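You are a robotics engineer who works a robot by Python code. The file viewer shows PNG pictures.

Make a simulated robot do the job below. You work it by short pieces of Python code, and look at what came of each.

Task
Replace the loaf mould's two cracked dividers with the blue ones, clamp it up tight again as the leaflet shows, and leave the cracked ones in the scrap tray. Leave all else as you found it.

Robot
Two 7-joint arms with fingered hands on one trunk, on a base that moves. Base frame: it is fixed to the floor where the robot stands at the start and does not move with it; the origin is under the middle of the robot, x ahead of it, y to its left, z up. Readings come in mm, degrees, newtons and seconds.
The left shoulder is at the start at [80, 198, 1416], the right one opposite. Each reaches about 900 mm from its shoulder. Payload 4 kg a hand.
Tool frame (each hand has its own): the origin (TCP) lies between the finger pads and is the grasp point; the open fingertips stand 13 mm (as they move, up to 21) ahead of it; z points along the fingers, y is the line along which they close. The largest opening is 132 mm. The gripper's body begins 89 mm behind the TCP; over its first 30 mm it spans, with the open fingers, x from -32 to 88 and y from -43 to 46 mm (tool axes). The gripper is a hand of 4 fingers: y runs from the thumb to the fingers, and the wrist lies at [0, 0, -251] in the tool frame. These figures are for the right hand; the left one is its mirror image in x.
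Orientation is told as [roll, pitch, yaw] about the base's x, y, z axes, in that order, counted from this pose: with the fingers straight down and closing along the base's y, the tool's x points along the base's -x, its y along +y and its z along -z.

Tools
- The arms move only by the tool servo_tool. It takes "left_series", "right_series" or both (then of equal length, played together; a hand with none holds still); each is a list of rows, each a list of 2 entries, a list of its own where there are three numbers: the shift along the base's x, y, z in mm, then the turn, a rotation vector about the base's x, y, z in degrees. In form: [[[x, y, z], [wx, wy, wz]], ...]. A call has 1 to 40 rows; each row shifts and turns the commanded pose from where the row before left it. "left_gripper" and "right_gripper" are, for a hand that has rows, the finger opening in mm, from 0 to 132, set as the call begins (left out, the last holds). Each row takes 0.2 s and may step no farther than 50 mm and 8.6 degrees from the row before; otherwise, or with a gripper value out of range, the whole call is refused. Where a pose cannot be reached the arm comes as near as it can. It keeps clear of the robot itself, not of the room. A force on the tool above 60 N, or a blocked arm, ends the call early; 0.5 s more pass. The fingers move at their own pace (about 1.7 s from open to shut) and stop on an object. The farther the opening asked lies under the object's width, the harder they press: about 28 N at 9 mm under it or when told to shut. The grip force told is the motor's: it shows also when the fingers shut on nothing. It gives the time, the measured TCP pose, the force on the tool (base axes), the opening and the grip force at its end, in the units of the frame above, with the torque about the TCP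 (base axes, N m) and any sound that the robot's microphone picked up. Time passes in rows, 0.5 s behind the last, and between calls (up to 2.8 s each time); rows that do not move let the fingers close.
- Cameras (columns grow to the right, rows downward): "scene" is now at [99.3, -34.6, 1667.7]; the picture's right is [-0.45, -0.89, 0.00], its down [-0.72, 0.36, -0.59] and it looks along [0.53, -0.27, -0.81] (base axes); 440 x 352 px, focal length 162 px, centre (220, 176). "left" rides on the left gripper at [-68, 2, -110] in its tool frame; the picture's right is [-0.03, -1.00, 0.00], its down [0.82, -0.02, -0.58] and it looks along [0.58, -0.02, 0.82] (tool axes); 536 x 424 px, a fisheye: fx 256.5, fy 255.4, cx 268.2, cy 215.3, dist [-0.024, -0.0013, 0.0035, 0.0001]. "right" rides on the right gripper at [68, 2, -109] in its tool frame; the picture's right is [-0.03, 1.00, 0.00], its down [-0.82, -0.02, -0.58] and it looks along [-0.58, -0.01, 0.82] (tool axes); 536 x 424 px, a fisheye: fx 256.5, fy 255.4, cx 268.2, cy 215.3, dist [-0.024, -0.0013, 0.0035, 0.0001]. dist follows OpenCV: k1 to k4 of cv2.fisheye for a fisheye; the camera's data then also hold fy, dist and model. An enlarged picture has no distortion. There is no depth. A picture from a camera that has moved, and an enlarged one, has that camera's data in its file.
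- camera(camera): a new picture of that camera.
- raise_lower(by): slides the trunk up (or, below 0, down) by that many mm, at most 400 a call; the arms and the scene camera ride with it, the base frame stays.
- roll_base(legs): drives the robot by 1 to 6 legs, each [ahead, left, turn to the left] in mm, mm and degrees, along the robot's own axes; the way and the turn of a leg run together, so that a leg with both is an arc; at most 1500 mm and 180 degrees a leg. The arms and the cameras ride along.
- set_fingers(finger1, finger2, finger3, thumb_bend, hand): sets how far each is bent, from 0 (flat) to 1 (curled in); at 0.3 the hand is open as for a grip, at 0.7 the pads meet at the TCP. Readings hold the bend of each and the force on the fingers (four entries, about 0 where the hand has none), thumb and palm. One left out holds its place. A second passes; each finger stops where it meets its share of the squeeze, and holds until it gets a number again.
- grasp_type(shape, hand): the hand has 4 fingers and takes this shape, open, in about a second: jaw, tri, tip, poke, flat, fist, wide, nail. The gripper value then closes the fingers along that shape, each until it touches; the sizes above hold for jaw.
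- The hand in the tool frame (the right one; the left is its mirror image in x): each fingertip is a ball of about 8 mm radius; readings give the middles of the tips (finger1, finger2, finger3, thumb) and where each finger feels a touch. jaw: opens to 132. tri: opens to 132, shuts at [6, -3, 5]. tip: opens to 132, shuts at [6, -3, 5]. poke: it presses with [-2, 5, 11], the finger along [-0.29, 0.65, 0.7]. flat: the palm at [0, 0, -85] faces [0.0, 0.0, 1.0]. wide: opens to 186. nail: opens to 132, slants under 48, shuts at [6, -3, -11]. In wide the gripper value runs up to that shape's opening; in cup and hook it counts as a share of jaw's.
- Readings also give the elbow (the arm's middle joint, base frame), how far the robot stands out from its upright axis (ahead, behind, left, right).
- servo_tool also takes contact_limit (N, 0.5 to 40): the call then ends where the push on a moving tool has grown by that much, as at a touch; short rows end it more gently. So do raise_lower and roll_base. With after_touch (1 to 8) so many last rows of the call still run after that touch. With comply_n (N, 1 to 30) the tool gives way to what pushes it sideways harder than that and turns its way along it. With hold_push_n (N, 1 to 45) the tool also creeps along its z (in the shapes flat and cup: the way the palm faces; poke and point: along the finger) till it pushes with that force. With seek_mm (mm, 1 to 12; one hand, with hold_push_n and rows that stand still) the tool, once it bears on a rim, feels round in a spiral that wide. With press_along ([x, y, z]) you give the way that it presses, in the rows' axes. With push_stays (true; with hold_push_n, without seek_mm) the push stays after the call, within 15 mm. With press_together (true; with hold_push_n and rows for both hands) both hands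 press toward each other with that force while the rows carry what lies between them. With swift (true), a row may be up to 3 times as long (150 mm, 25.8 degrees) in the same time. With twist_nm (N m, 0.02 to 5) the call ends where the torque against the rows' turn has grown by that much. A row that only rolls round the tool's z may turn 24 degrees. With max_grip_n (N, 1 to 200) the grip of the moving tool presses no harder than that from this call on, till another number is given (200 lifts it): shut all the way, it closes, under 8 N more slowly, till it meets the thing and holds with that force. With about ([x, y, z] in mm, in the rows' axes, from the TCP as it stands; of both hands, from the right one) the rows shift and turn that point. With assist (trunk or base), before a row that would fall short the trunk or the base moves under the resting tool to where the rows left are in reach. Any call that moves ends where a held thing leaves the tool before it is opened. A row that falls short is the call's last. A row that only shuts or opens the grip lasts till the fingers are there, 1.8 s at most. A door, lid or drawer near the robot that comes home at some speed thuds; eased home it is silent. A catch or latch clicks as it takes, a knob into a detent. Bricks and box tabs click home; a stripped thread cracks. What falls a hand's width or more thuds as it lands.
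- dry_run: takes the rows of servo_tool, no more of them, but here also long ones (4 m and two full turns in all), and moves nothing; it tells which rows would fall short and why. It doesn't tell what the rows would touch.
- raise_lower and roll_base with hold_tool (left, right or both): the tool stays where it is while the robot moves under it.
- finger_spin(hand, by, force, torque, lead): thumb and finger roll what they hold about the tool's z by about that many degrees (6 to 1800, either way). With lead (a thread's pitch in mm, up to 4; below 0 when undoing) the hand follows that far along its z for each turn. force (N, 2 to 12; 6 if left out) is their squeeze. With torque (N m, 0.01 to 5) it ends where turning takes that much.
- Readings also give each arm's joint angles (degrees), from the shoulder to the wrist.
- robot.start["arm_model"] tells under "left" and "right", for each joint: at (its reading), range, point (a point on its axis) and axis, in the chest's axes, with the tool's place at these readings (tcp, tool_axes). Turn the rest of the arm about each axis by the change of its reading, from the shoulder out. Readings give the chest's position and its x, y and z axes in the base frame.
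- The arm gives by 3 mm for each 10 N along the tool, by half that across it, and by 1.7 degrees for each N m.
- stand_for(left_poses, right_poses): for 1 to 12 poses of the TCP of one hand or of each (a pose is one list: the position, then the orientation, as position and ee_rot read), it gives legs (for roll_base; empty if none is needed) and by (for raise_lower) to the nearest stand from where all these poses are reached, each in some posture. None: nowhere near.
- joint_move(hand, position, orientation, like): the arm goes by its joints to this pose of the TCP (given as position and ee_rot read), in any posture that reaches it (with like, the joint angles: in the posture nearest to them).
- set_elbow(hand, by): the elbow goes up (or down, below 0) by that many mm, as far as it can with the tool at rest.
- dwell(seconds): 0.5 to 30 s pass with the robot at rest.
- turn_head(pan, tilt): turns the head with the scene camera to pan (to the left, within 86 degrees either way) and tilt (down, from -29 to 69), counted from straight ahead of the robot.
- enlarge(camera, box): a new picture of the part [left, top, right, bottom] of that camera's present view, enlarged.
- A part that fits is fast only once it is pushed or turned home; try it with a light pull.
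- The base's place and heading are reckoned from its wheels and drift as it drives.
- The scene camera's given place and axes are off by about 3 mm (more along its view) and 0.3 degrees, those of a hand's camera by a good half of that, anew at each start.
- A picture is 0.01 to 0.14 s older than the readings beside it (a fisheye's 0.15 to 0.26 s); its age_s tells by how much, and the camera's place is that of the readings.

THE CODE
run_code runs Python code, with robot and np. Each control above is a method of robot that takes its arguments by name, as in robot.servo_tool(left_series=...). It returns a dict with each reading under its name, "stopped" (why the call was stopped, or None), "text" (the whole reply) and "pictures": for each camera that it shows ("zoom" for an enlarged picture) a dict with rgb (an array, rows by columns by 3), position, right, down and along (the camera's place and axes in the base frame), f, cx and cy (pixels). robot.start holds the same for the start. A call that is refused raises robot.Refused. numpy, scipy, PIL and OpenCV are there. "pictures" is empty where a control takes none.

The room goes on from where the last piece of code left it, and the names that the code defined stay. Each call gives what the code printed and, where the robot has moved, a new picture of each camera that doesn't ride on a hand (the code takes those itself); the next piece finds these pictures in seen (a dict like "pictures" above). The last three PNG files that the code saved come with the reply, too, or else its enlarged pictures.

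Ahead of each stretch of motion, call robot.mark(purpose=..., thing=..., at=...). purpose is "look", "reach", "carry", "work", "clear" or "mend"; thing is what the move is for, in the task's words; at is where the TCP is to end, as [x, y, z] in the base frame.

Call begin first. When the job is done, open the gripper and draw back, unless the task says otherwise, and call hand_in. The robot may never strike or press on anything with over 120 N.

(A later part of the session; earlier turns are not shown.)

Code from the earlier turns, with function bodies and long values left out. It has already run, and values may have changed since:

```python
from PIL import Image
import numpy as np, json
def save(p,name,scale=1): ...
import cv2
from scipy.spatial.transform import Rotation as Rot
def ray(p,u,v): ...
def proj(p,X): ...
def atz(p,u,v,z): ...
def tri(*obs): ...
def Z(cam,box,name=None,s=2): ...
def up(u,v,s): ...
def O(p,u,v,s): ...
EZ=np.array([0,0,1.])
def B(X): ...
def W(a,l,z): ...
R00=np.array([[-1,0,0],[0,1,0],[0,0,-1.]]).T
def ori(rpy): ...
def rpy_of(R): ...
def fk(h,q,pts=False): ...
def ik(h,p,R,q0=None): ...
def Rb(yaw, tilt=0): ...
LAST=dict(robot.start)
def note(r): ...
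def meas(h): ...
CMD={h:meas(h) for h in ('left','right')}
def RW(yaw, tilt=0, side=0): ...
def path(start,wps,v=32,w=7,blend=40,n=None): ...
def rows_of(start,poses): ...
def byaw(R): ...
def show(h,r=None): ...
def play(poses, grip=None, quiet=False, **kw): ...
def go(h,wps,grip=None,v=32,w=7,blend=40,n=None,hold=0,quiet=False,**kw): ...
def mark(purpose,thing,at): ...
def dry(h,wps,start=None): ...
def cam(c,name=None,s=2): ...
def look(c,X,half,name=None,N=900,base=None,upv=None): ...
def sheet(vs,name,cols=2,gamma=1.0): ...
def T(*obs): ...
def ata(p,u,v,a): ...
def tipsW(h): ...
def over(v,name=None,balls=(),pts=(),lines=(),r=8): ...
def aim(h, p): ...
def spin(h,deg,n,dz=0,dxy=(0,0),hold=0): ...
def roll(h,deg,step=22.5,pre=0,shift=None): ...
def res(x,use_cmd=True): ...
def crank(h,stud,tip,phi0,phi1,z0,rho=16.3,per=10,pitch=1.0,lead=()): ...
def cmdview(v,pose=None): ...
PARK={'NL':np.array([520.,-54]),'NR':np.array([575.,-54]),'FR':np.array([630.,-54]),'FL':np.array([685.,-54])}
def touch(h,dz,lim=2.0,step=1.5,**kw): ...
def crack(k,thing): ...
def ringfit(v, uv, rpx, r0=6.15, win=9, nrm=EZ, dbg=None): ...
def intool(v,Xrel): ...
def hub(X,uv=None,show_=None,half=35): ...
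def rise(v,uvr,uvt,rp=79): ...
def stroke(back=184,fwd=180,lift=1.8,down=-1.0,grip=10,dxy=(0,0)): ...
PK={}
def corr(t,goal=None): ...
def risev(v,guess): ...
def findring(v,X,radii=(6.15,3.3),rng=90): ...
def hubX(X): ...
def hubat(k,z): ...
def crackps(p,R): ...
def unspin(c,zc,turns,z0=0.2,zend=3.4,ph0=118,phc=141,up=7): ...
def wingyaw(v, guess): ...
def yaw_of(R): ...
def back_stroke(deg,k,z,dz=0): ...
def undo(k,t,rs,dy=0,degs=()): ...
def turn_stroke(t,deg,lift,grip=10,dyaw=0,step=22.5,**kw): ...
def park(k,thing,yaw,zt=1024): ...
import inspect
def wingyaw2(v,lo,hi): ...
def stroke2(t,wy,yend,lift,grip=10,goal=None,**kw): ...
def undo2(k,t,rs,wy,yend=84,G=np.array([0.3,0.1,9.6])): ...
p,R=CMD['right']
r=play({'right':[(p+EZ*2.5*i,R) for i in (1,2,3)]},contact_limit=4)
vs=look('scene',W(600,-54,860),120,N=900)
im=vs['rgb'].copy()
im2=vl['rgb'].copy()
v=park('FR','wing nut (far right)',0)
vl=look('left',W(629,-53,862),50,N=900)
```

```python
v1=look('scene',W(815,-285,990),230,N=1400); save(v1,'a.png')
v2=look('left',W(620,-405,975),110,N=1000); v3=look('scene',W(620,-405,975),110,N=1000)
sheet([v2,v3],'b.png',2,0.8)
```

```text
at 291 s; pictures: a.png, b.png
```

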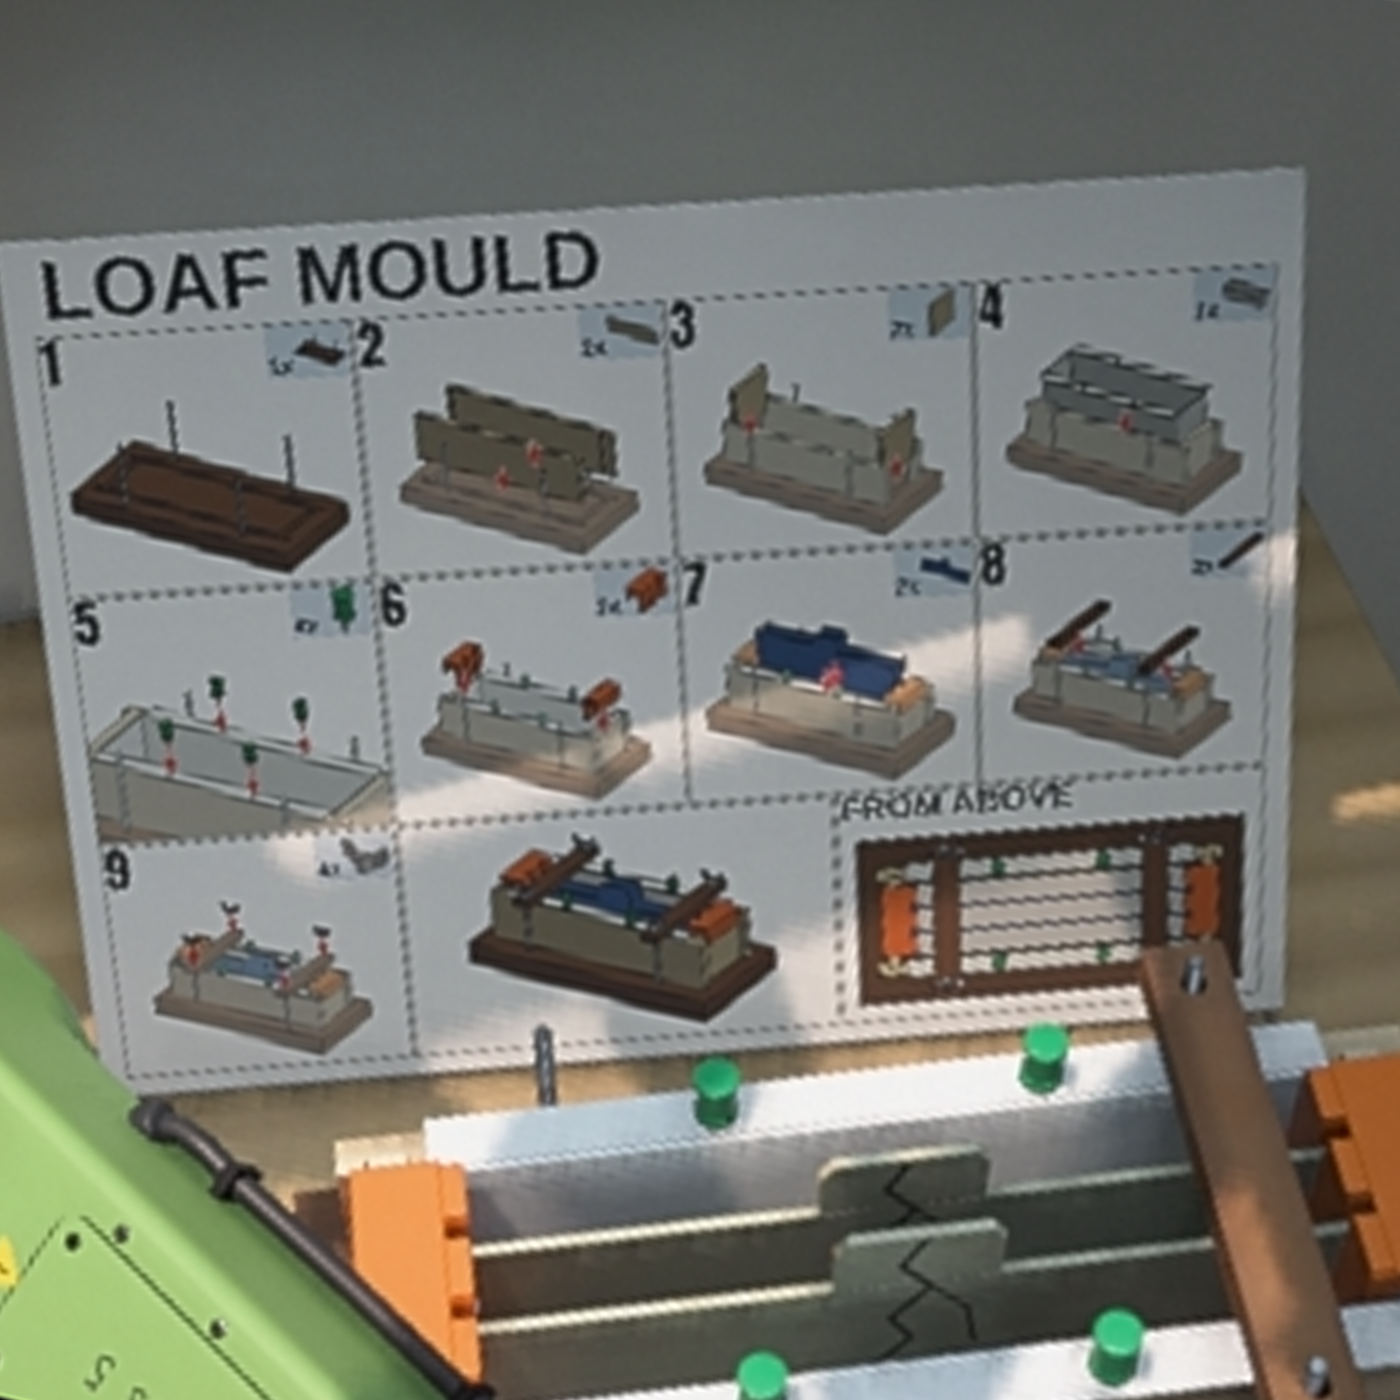

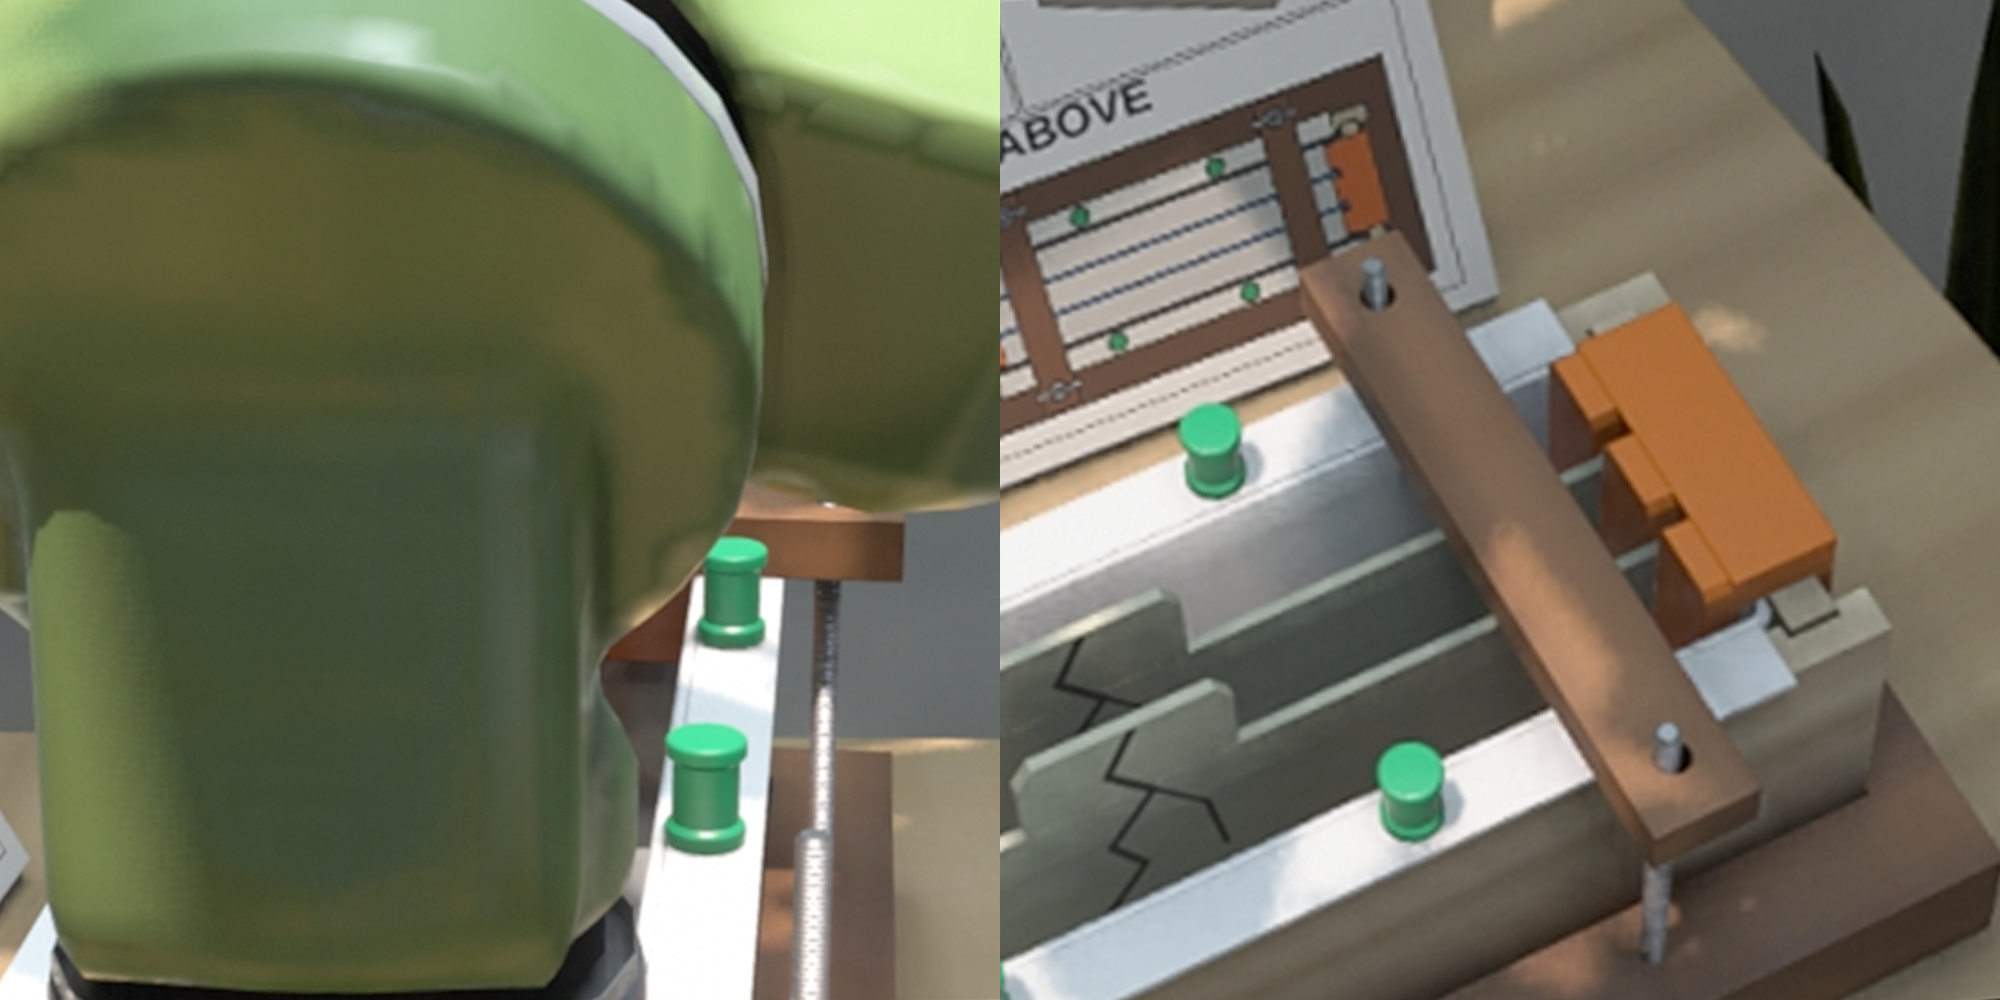

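```python
def grid(v,z,a0,a1,l0,l1,step=50):
    im=v['rgb'].copy()
    for a in range(a0,a1+1,step):
        for l in range(l0,l1+1,step):
            u=proj(v,W(a,l,z)); 
            if 0<u[0]<im.shape[1] and 0<u[1]<im.shape[0]:
                cv2.circle(im,(int(u[0]),int(u[1])),3,(255,0,0),-1); cv2.putText(im,f'{a},{l}',(int(u[0])+4,int(u[1])-4),cv2.FONT_HERSHEY_SIMPLEX,0.45,(255,255,0),1)
    return im
v1=look('scene',W(620,-500,850),220,N=1300); Image.fromarray(grid(v1,849.5,450,800,-700,-400)).save('a.png')
for nm,uv,z in [('FRtip',(372,263),990),('NRtip',(666,732),990),('pinF',(210,427),984),('pinN',(410,767),984),('c1',(300,268),979.3),('c2',(396,230),979.3),('c3',(654,838),979.3),('c4',(759,792),979.3)]:
    print(nm,B(atz(v3,uv,z)))
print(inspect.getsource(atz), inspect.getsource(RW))
print(LAST.get('right_fingertips'), [k for k in LAST.keys()])
```

```text
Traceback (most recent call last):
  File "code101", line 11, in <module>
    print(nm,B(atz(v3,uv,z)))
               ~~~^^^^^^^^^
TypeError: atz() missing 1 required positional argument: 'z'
at 291 s; pictures: a.png
```

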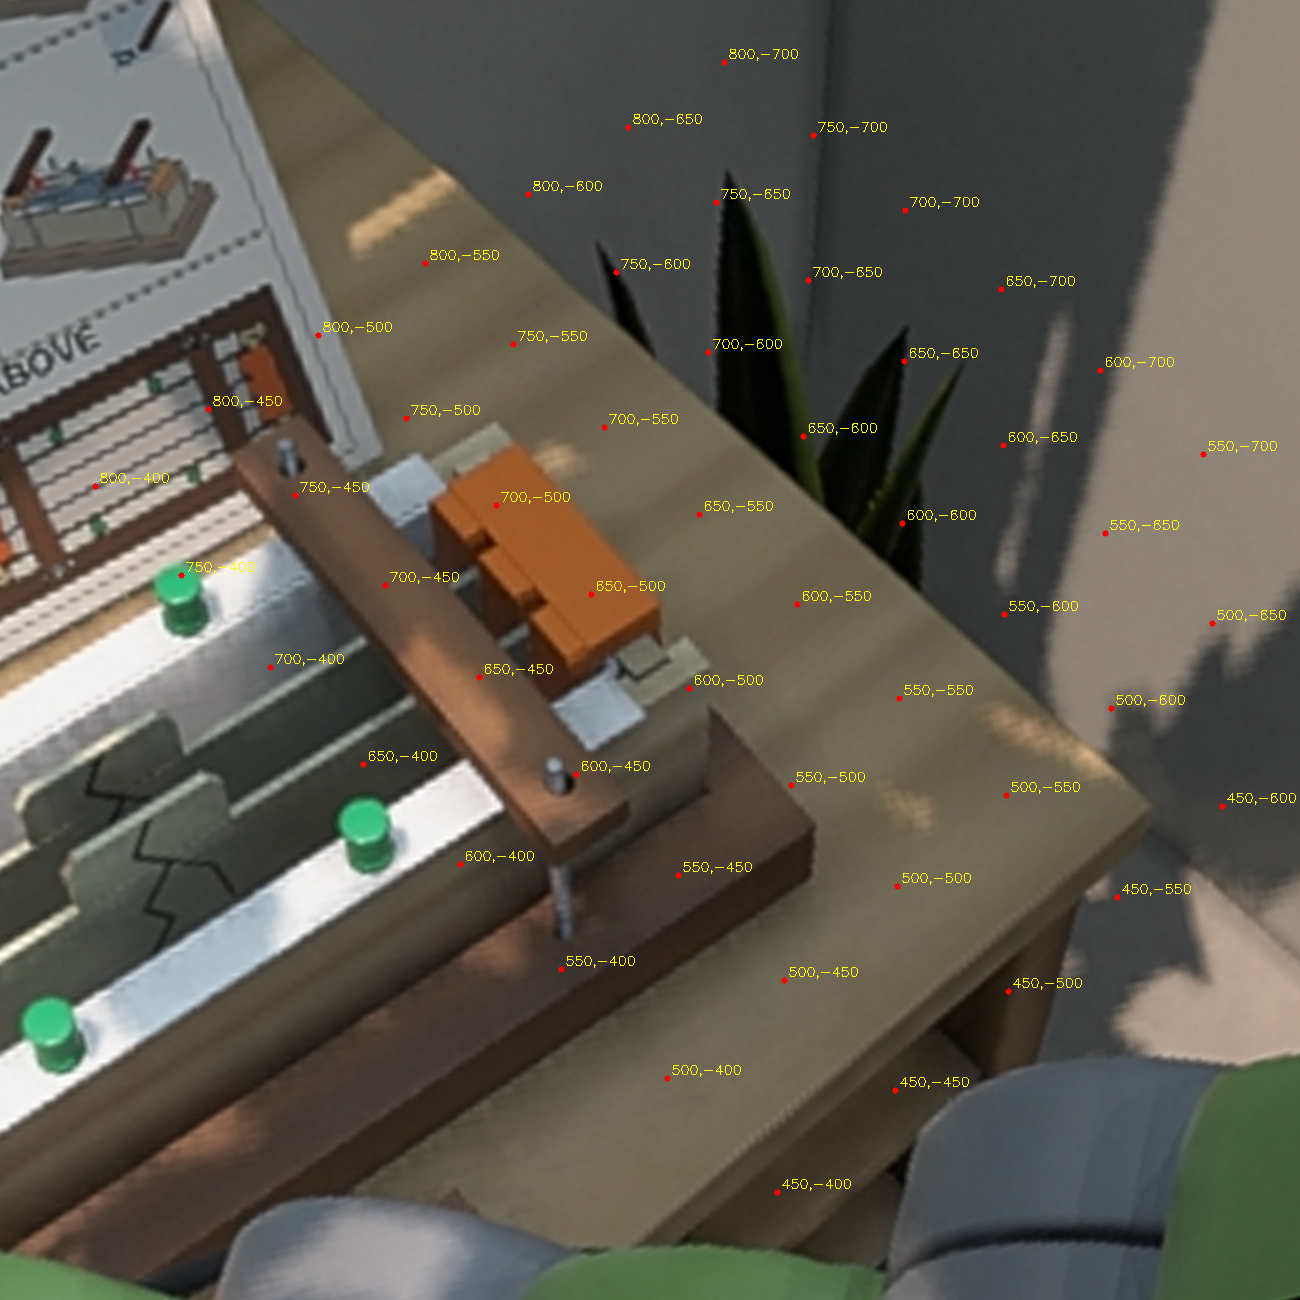

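```python
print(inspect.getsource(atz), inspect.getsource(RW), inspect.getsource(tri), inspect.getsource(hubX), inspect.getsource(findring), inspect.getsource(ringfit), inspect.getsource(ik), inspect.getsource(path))
for nm,uv,z in [('FRtip',(372,263),990),('NRtip',(666,732),990),('pinF',(210,427),984),('pinN',(410,767),984),('c1',(300,268),979.3),('c2',(396,230),979.3),('c3',(654,838),979.3),('c4',(759,792),979.3),('comb1',(552,357),976),('comb2',(704,600),976)]:
    print(nm,B(atz(v3,*uv,z)))
print([k for k in LAST.keys()])
```

```text
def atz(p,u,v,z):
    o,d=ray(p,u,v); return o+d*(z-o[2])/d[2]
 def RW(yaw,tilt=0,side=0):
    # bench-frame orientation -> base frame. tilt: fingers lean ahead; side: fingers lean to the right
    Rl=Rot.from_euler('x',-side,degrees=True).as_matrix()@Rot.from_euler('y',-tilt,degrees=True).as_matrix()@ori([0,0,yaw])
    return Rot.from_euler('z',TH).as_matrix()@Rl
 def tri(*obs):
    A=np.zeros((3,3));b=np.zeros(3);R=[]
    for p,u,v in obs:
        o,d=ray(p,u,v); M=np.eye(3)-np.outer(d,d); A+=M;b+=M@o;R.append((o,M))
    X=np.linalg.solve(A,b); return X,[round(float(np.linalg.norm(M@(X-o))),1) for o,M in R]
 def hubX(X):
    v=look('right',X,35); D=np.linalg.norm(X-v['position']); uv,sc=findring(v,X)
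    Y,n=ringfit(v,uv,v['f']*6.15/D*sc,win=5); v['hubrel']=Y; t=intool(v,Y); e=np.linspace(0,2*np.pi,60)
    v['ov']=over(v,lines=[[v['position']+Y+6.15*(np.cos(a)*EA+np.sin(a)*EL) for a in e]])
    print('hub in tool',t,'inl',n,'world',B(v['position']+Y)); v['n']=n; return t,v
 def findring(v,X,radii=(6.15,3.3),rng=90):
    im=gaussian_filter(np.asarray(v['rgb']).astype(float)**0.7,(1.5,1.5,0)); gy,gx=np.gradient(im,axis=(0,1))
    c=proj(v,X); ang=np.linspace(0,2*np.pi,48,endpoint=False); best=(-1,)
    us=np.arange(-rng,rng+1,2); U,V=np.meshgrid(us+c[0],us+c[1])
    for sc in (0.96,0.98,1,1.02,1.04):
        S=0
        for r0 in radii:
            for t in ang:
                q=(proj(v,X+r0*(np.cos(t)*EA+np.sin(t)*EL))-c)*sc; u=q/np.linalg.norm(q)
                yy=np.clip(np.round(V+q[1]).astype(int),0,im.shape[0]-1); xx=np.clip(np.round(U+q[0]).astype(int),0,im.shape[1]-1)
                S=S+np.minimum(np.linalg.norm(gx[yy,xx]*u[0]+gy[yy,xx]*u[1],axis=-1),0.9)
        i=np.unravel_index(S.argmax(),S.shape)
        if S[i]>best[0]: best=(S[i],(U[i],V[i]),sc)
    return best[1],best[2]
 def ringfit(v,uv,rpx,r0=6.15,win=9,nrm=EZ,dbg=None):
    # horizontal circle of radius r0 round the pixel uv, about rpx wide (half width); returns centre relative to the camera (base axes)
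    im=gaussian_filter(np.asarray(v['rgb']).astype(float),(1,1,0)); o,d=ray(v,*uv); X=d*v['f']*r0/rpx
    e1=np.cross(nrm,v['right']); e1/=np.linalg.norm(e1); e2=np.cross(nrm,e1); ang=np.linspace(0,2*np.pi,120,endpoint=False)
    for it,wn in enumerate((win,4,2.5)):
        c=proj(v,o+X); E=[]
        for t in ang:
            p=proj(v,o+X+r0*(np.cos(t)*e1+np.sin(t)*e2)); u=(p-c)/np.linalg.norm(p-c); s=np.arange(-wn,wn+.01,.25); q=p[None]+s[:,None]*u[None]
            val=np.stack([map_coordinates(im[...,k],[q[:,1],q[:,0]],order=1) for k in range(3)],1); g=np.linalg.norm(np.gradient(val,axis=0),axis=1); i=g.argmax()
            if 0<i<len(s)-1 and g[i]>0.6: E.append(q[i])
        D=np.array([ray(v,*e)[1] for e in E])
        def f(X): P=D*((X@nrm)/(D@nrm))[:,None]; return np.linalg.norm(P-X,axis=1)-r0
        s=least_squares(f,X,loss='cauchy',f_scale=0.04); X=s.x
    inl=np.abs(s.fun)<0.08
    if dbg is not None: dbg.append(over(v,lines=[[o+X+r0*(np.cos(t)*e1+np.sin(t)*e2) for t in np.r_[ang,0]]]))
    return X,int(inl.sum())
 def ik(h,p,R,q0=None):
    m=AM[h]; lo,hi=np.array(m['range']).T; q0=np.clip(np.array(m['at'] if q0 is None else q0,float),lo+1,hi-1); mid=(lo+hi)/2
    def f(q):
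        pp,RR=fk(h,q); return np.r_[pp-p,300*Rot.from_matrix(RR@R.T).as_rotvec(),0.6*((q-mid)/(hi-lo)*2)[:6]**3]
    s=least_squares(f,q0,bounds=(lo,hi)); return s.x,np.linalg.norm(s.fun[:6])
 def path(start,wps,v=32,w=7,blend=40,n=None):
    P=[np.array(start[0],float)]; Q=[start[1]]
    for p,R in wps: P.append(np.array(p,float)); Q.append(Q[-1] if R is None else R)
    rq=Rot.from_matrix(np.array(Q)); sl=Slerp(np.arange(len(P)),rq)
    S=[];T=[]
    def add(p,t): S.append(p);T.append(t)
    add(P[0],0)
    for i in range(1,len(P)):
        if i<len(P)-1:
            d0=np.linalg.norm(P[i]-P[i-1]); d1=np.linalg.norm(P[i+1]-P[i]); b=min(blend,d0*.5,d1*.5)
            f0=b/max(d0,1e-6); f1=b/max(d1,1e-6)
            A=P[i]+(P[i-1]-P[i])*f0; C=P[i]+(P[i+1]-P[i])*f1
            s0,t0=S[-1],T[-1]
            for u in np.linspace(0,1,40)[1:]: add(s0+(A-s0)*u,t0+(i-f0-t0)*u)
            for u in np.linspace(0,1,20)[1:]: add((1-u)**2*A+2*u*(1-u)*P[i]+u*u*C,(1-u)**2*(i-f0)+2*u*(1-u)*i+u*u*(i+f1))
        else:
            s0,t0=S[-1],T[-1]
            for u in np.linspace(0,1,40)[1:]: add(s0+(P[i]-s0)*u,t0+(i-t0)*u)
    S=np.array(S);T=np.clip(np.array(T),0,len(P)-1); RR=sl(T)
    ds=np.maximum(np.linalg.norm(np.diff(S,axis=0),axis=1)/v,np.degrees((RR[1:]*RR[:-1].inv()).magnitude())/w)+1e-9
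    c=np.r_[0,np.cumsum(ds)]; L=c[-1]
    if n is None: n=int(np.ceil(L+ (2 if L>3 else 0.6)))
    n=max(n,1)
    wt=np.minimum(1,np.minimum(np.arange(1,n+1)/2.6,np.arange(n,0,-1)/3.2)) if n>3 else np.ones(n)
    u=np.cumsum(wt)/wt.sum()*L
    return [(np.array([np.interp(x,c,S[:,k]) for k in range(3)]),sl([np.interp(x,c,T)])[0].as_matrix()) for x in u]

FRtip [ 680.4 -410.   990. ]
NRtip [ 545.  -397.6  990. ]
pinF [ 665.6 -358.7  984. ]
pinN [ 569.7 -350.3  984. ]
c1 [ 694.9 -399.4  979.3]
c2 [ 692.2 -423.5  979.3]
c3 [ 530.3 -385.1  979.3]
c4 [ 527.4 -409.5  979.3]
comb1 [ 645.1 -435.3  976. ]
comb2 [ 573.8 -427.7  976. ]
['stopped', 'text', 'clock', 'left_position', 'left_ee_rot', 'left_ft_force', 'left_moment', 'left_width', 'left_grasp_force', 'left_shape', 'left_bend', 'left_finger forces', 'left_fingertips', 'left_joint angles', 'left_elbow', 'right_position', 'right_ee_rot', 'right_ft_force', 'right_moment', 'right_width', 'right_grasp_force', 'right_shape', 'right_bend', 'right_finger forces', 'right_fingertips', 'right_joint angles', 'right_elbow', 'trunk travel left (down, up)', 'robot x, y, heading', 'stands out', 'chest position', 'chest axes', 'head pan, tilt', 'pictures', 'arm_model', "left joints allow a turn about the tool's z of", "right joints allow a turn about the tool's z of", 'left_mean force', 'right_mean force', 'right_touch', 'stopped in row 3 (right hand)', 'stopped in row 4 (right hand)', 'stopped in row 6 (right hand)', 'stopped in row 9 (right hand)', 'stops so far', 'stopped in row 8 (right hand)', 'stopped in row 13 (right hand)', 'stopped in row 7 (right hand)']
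at 291 s; pictures: none, as the robot has not moved
```

```python
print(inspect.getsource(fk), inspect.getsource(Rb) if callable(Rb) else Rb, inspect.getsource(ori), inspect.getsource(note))
vt=look('scene',W(960,170,860),230,N=1400); Image.fromarray(grid(vt,849.5,850,1050,-50,400)).save('a.png')
vb=look('scene',W(620,300,880),230,N=1400); save(vb,'b.png')
print(LAST['chest position'],LAST['trunk travel left (down, up)'],LAST['stands out'],LAST['left_joint angles'])
```

```text
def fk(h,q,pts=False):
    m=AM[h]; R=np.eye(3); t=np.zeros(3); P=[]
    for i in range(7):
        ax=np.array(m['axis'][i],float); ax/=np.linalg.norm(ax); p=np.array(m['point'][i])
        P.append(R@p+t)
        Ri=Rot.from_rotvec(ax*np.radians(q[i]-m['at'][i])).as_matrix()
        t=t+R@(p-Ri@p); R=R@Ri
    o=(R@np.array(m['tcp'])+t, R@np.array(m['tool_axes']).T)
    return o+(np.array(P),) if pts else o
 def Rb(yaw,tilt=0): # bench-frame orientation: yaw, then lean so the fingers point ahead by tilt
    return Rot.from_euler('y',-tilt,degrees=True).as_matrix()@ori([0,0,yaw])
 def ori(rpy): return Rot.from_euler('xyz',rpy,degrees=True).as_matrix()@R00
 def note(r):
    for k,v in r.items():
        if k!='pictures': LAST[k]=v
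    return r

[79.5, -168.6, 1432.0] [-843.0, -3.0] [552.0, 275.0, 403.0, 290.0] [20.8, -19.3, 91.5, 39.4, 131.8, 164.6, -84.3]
at 291 s; pictures: a.png, b.png
```

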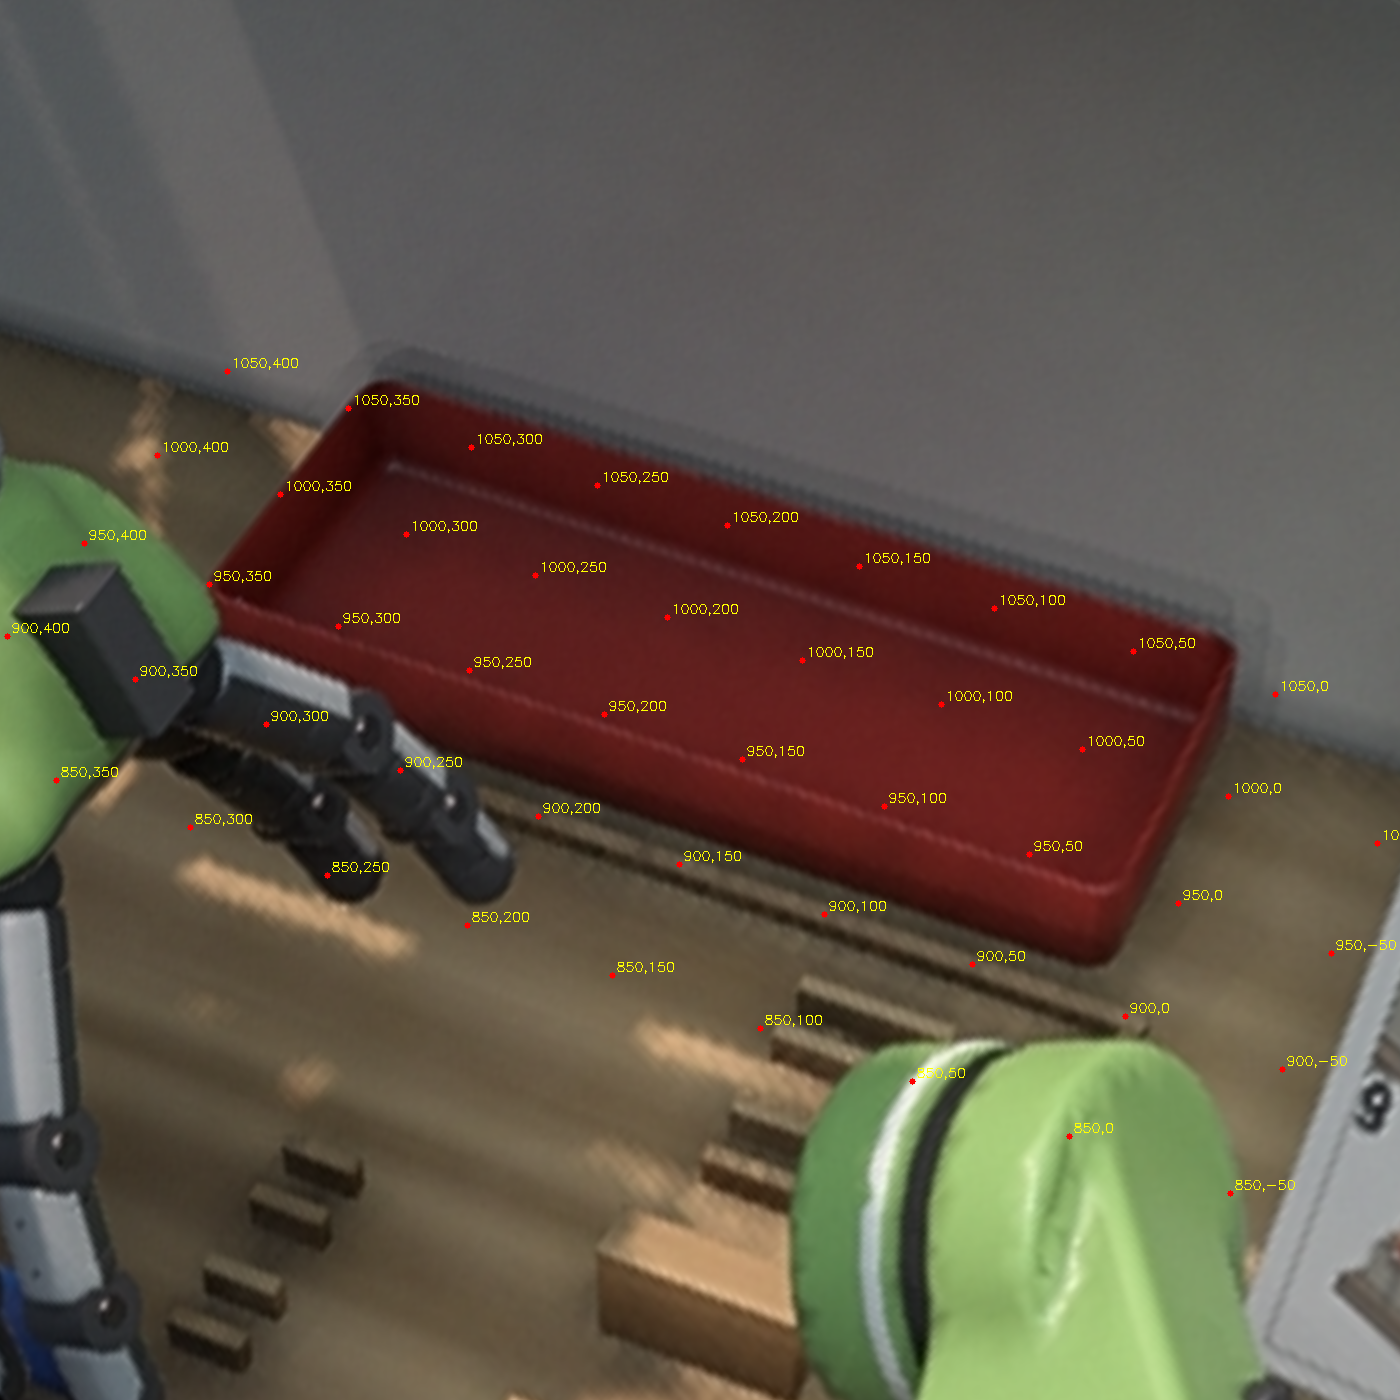

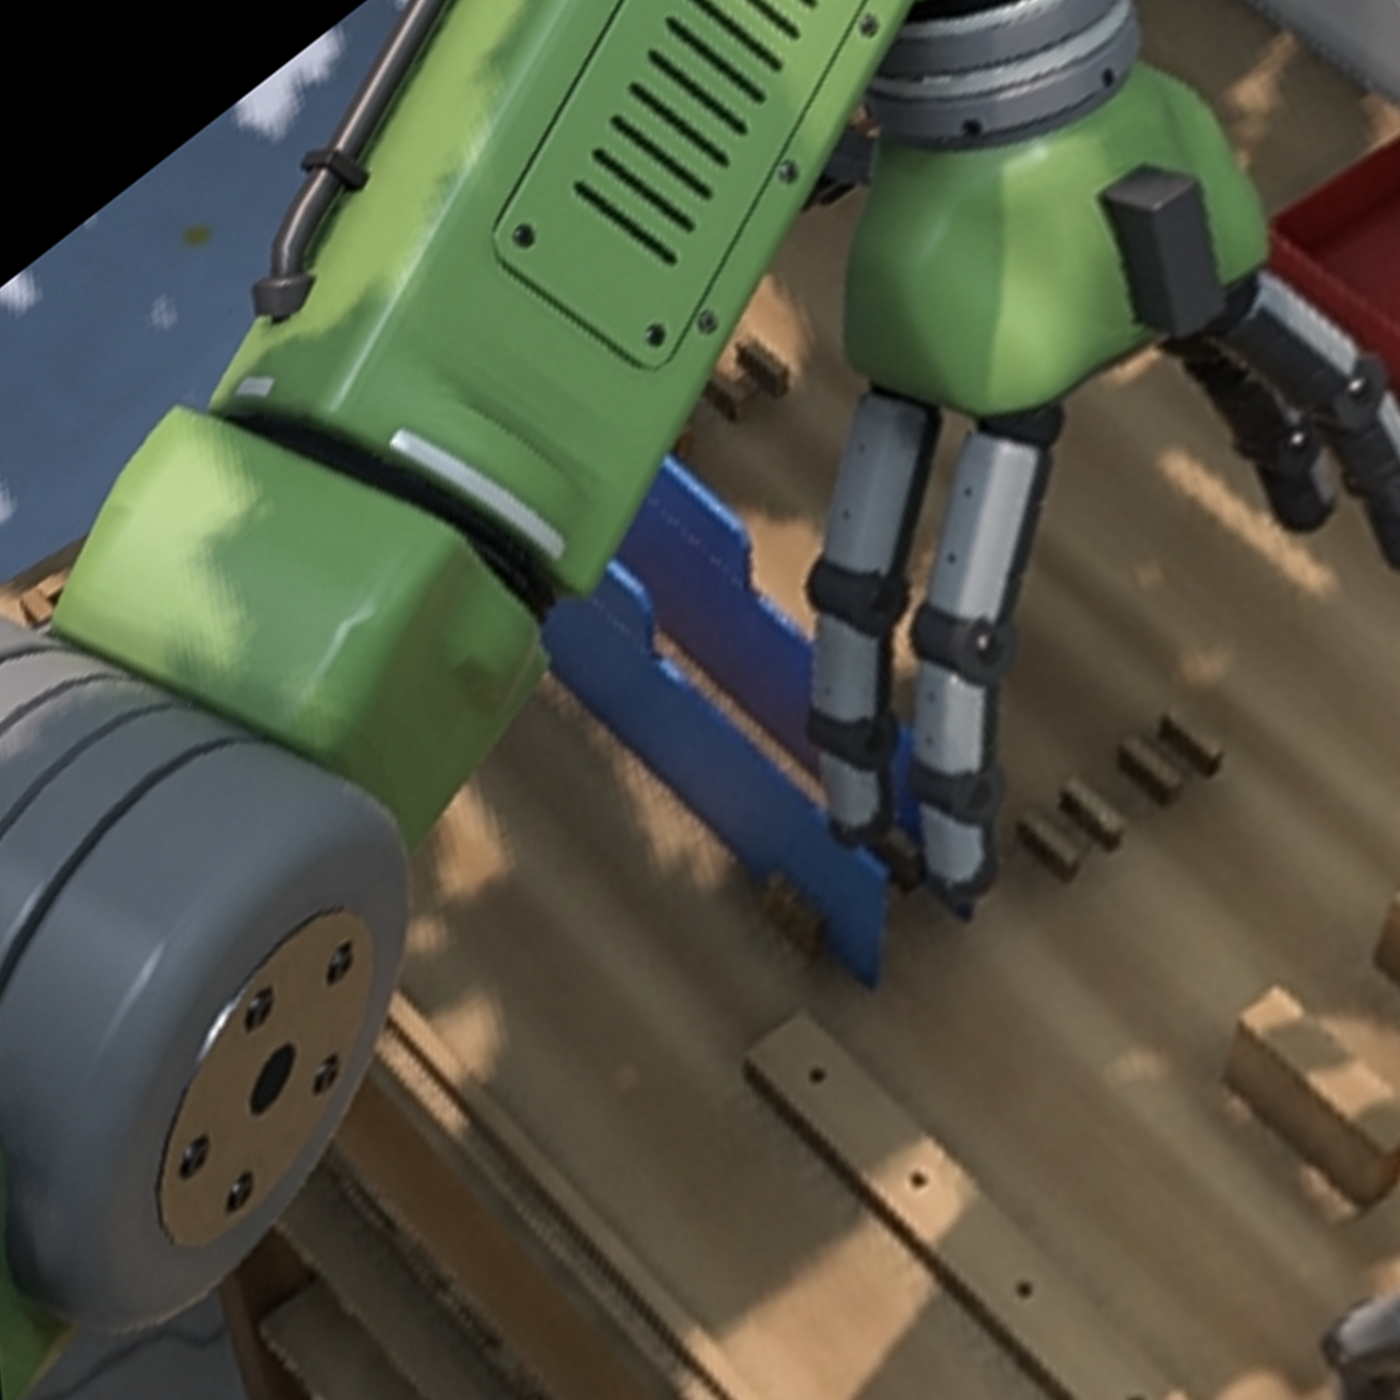

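```python
CH=np.array(LAST['chest position']); CA=np.array(LAST['chest axes']); print(B(CH),CA)
def reach(h,p,R,da=0,dl=0,dz=0,dth=0,q0=None):
    Rc=Rot.from_euler('z',dth,degrees=True).as_matrix()@CA.T; c=CH+W(da,dl,dz)
    return ik(h,Rc.T@(p-c),Rc.T@R,q0)
qL=LAST['left_joint angles']
print(reach('left',*CMD['left'],q0=qL))
tray={30:(W(973,170,930),RW(90,30)),40:(W(961,170,921),RW(90,40)),45:(W(955,170,916),RW(90,45))}
for da in (0,25,50):
    for dz in (0,-50,-100,-150,-200):
        o=[]
        for k,(p,R) in tray.items():
            q,e=reach('left',p,R,da,0,dz,q0=[0,30,30,50,120,140,-80]); o.append(round(e,1))
        q1,e1=reach('left',W(642,-304,989),RW(84.7),da,0,dz,q0=qL); q2,e2=reach('left',W(615,-302,1075),RW(84.7),da,0,dz,q0=qL)
        print(da,dz,o,np.round(q),'| mould',round(e1,1),round(e2,1),np.round(q1))
```

```text
[ 140.1 -122.9 1432. ] [[ 0.9 -0.4 -0. ]
 [ 0.4  0.9 -0. ]
 [ 0.   0.   1. ]]
(array([ 20.3, -19.1,  87.9,  43. , 132.3, 164. , -83.3]), np.float64(0.005120560371934808))
0 0 [np.float64(52.8), np.float64(42.9), np.float64(39.4)] [  6.  66. -12.   4. 164.  13.   5.] | mould 0.0 0.0 [-41.  40.  13.  47. 137. 123.  -6.]
0 -50 [np.float64(35.2), np.float64(31.9), np.float64(35.8)] [  6.  50. -12.  48. 164.  48. -14.] | mould 0.0 0.0 [-42.  36.  27.  41. 132. 131. -11.]
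0 -100 [np.float64(19.8), np.float64(20.4), np.float64(26.5)] [  7.  49. -12.  59. 164.  61. -22.] | mould 0.0 0.0 [-42.  35.  39.  34. 128. 138. -16.]
0 -150 [np.float64(6.6), np.float64(8.4), np.float64(15.8)] [  8.  50. -12.  66. 164.  70. -27.] | mould 0.0 0.0 [-42.  37.  47.  28. 122. 145. -21.]
0 -200 [np.float64(0.0), np.float64(0.0), np.float64(4.6)] [  9.  52. -12.  71. 164.  78. -31.] | mould 0.0 0.0 [-42.  41.  52.  22. 117. 152. -27.]
25 0 [np.float64(36.2), np.float64(36.2), np.float64(39.6)] [  6.  47. -12.  43. 164.  39.  -9.] | mould 0.0 0.0 [-43.  32.  21.  48. 135. 126.  -6.]
25 -50 [np.float64(19.3), np.float64(25.6), np.float64(32.0)] [  7.  43. -12.  60. 164.  55. -18.] | mould 0.0 0.0 [-43.  28.  38.  39. 131. 132. -10.]
25 -100 [np.float64(4.0), np.float64(13.7), np.float64(21.9)] [  8.  43. -12.  69. 164.  66. -25.] | mould 0.0 0.0 [-43.  28.  48.  32. 127. 139. -15.]
25 -150 [np.float64(0.0), np.float64(1.3), np.float64(10.7)] [  9.  45. -12.  75. 164.  75. -30.] | mould 0.0 0.0 [-43.  30.  56.  26. 121. 146. -21.]
25 -200 [np.float64(0.0), np.float64(0.0), np.float64(0.0)] [ 10.  40.   4.  70. 164.  82. -33.] | mould 0.0 2.5 [-43.  34.  61.  20. 115. 154. -27.]
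50 0 [np.float64(23.1), np.float64(31.6), np.float64(37.4)] [  6.  39. -12.  57. 164.  47. -14.] | mould 0.0 0.0 [-45.  24.  32.  46. 135. 127.  -5.]
50 -50 [np.float64(7.2), np.float64(20.5), np.float64(28.8)] [  8.  38. -12.  69. 164.  60. -21.] | mould 0.0 0.0 [-45.  21.  47.  38. 131. 133.  -9.]
50 -100 [np.float64(0.0), np.float64(8.2), np.float64(18.1)] [  9.  38. -12.  77. 164.  70. -27.] | mould 0.0 0.0 [-45.  21.  56.  31. 126. 140. -14.]
50 -150 [np.float64(0.0), np.float64(0.0), np.float64(6.3)] [ 10.  40. -12.  83. 164.  79. -32.] | mould 0.0 0.0 [-45.  24.  63.  26. 120. 148. -20.]
50 -200 [np.float64(0.0), np.float64(0.0), np.float64(0.0)] [ 11.  33.   8.  76. 163.  86. -35.] | mould 0.0 9.7 [-45.  28.  68.  19. 113. 156. -27.]
at 291 s; pictures: none, as the robot has not moved
```

```python
def trayp(t,l=170,ab=1020,zb=854): return (W(ab-86*np.sin(np.radians(t)),l,zb+86*np.cos(np.radians(t))),RW(90,t))
for dz in (-150,-175,-200,-225):
    o=[]
    for tl in (15,20,25,30,35):
        p,R=trayp(tl); q,e=reach('left',p,R,0,0,dz,q0=[0,30,30,50,120,140,-80]); q2,e2=reach('left',p+W(-10,0,50),R,0,0,dz,q0=q); o.append((tl,round(e,1),round(e2,1),np.round(q).astype(int).tolist()))
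    print(dz,*o,sep='\n   ')
def pose6(p,R): return [round(float(x),1) for x in list(p)+list(Rot.from_matrix(R@R00.T).as_euler('xyz',degrees=True))]
Lp=[trayp(30),(W(642,-304,989),RW(84.7)),(W(615,-302,1075),RW(84.7)),(W(601,330,935),RW(90)),(W(643,330,1075),RW(90))]
r=robot.stand_for(left_poses=[pose6(*x) for x in Lp]); print(r['text'])
r=robot.stand_for(left_poses=[pose6(*trayp(30))]); print(r['text'])
r=robot.stand_for(left_poses=[pose6(*trayp(25))]); print(r['text'])
print(dry('left',[(W(700,170,1100),RW(90,10)),trayp(30)]))
```

```text
-150
   (15, np.float64(64.9), np.float64(52.0), [8, 81, -12, 19, 160, 77, -30])
   (20, np.float64(44.6), np.float64(31.1), [8, 80, -12, 19, 162, 73, -29])
   (25, np.float64(25.1), np.float64(10.7), [8, 78, -12, 20, 164, 70, -28])
   (30, np.float64(10.0), np.float64(0.0), [8, 73, -12, 29, 164, 70, -28])
   (35, np.float64(5.8), np.float64(0.0), [9, 64, -12, 45, 164, 73, -29])
-175
   (15, np.float64(62.1), np.float64(50.7), [8, 83, -12, 19, 159, 80, -31])
   (20, np.float64(41.4), np.float64(29.5), [8, 82, -12, 19, 161, 76, -30])
   (25, np.float64(21.5), np.float64(8.8), [8, 81, -12, 19, 164, 72, -29])
   (30, np.float64(4.4), np.float64(0.0), [9, 76, -12, 28, 164, 73, -29])
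   (35, np.float64(0.0), np.float64(0.0), [9, 62, -5, 42, 164, 76, -31])
-200
   (15, np.float64(59.9), np.float64(50.0), [8, 85, -12, 19, 158, 83, -32])
   (20, np.float64(39.0), np.float64(28.6), [8, 84, -12, 19, 160, 79, -31])
   (25, np.float64(18.7), np.float64(7.7), [8, 83, -12, 19, 163, 75, -30])
   (30, np.float64(0.0), np.float64(0.0), [9, 78, -9, 24, 164, 74, -30])
   (35, np.float64(0.0), np.float64(0.0), [9, 59, 3, 40, 162, 80, -32])
-225
   (15, np.float64(58.5), np.float64(50.1), [8, 87, -12, 19, 157, 86, -32])
   (20, np.float64(37.4), np.float64(28.5), [8, 86, -12, 19, 159, 82, -32])
   (25, np.float64(16.8), np.float64(7.3), [8, 86, -12, 19, 162, 78, -31])
   (30, np.float64(0.0), np.float64(0.0), [9, 75, -5, 26, 162, 80, -32])
   (35, np.float64(0.0), np.float64(0.0), [9, 60, 4, 42, 161, 85, -33])
legs: [[0.0, 225.0, 0.0], [0.0, 0.0, -60.0]]
by: 0.0
legs: [[0.0, 150.0, 0.0], [0.0, 0.0, -60.0]]
by: -200.0
legs: [[0.0, 225.0, 0.0], [0.0, 0.0, -60.0]]
by: -200.0
left hand would fall short: row 2 (row 2: joint 5 at its end (1 is at the shoulder); short by 78.0 mm and 5.0 degrees; the last pose is in reach with the trunk moved by -200.0 mm; with assist the robot looks for a place from which the rows are in reach)
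at 291 s; pictures: scene
```

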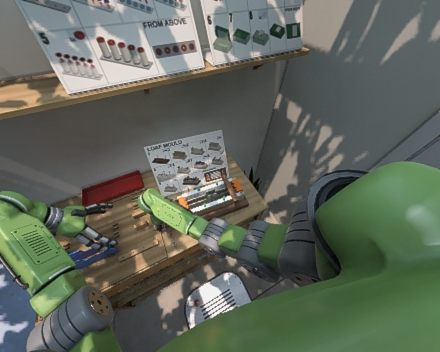

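```python
print(reach('right',W(600,-590,1045),RW(30),0,0,-200,q0=LAST['right_joint angles']), reach('right',W(600,-590,1045),RW(30),0,0,0,q0=LAST['right_joint angles']))
p,R=CMD['right']; b=B(p)
wps=[(W(b[0],b[1],1026),R),(W(558,-400.4,1026),RW(-5.3)),(W(558,-400.4,1002),RW(-5.3))]
ps=path(CMD['right'],wps,v=40,w=8,blend=35); ps+=[ps[-1]]*3
d=robot.dry_run(right_series=rows_of(CMD['right'],ps))['text']; print(d[:150],len(ps)); assert d.startswith('every')
mark('reach','right clamp bar',W(558,-400.4,982))
r=play({'right':ps},{'right':34})
v1=look('right',W(570,-400,979),60,N=1000); v2=look('right',W(688,-411,979),30,N=1000)
sheet([v1,v2],'a.png',2,0.8)
```

```text
(array([ 34.8,  20.8,  95. ,   2. , 105.8, 164. , -49.4]), np.float64(11.853280225620066)) (array([ 34.8,  -0.1,  67.5,  41. , 126.8, 139.2, -28.4]), np.float64(0.000734928379181253))
every row is in reach
right fingertips at the last pose, as now bent (base frame): [[347.0, -560.0, 999.0], [378.0, -578.0, 999.0], [356.0, -617.0, 99 19
right: t=295.4 B=[ 557.4 -398.7 1003.4] rpy=[ 0.1 -0.1 -5.4] d=[-0.6  1.7  1.4] F=[ 0.1 -0.2 -0.9] M=[-0.01, -0.01, -0.01] w=32.9 g=0.0 ff=[0.1, 0.0, 0.1, 0.1, 0.1, 0.0]
at 295 s; pictures: scene, a.png
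```

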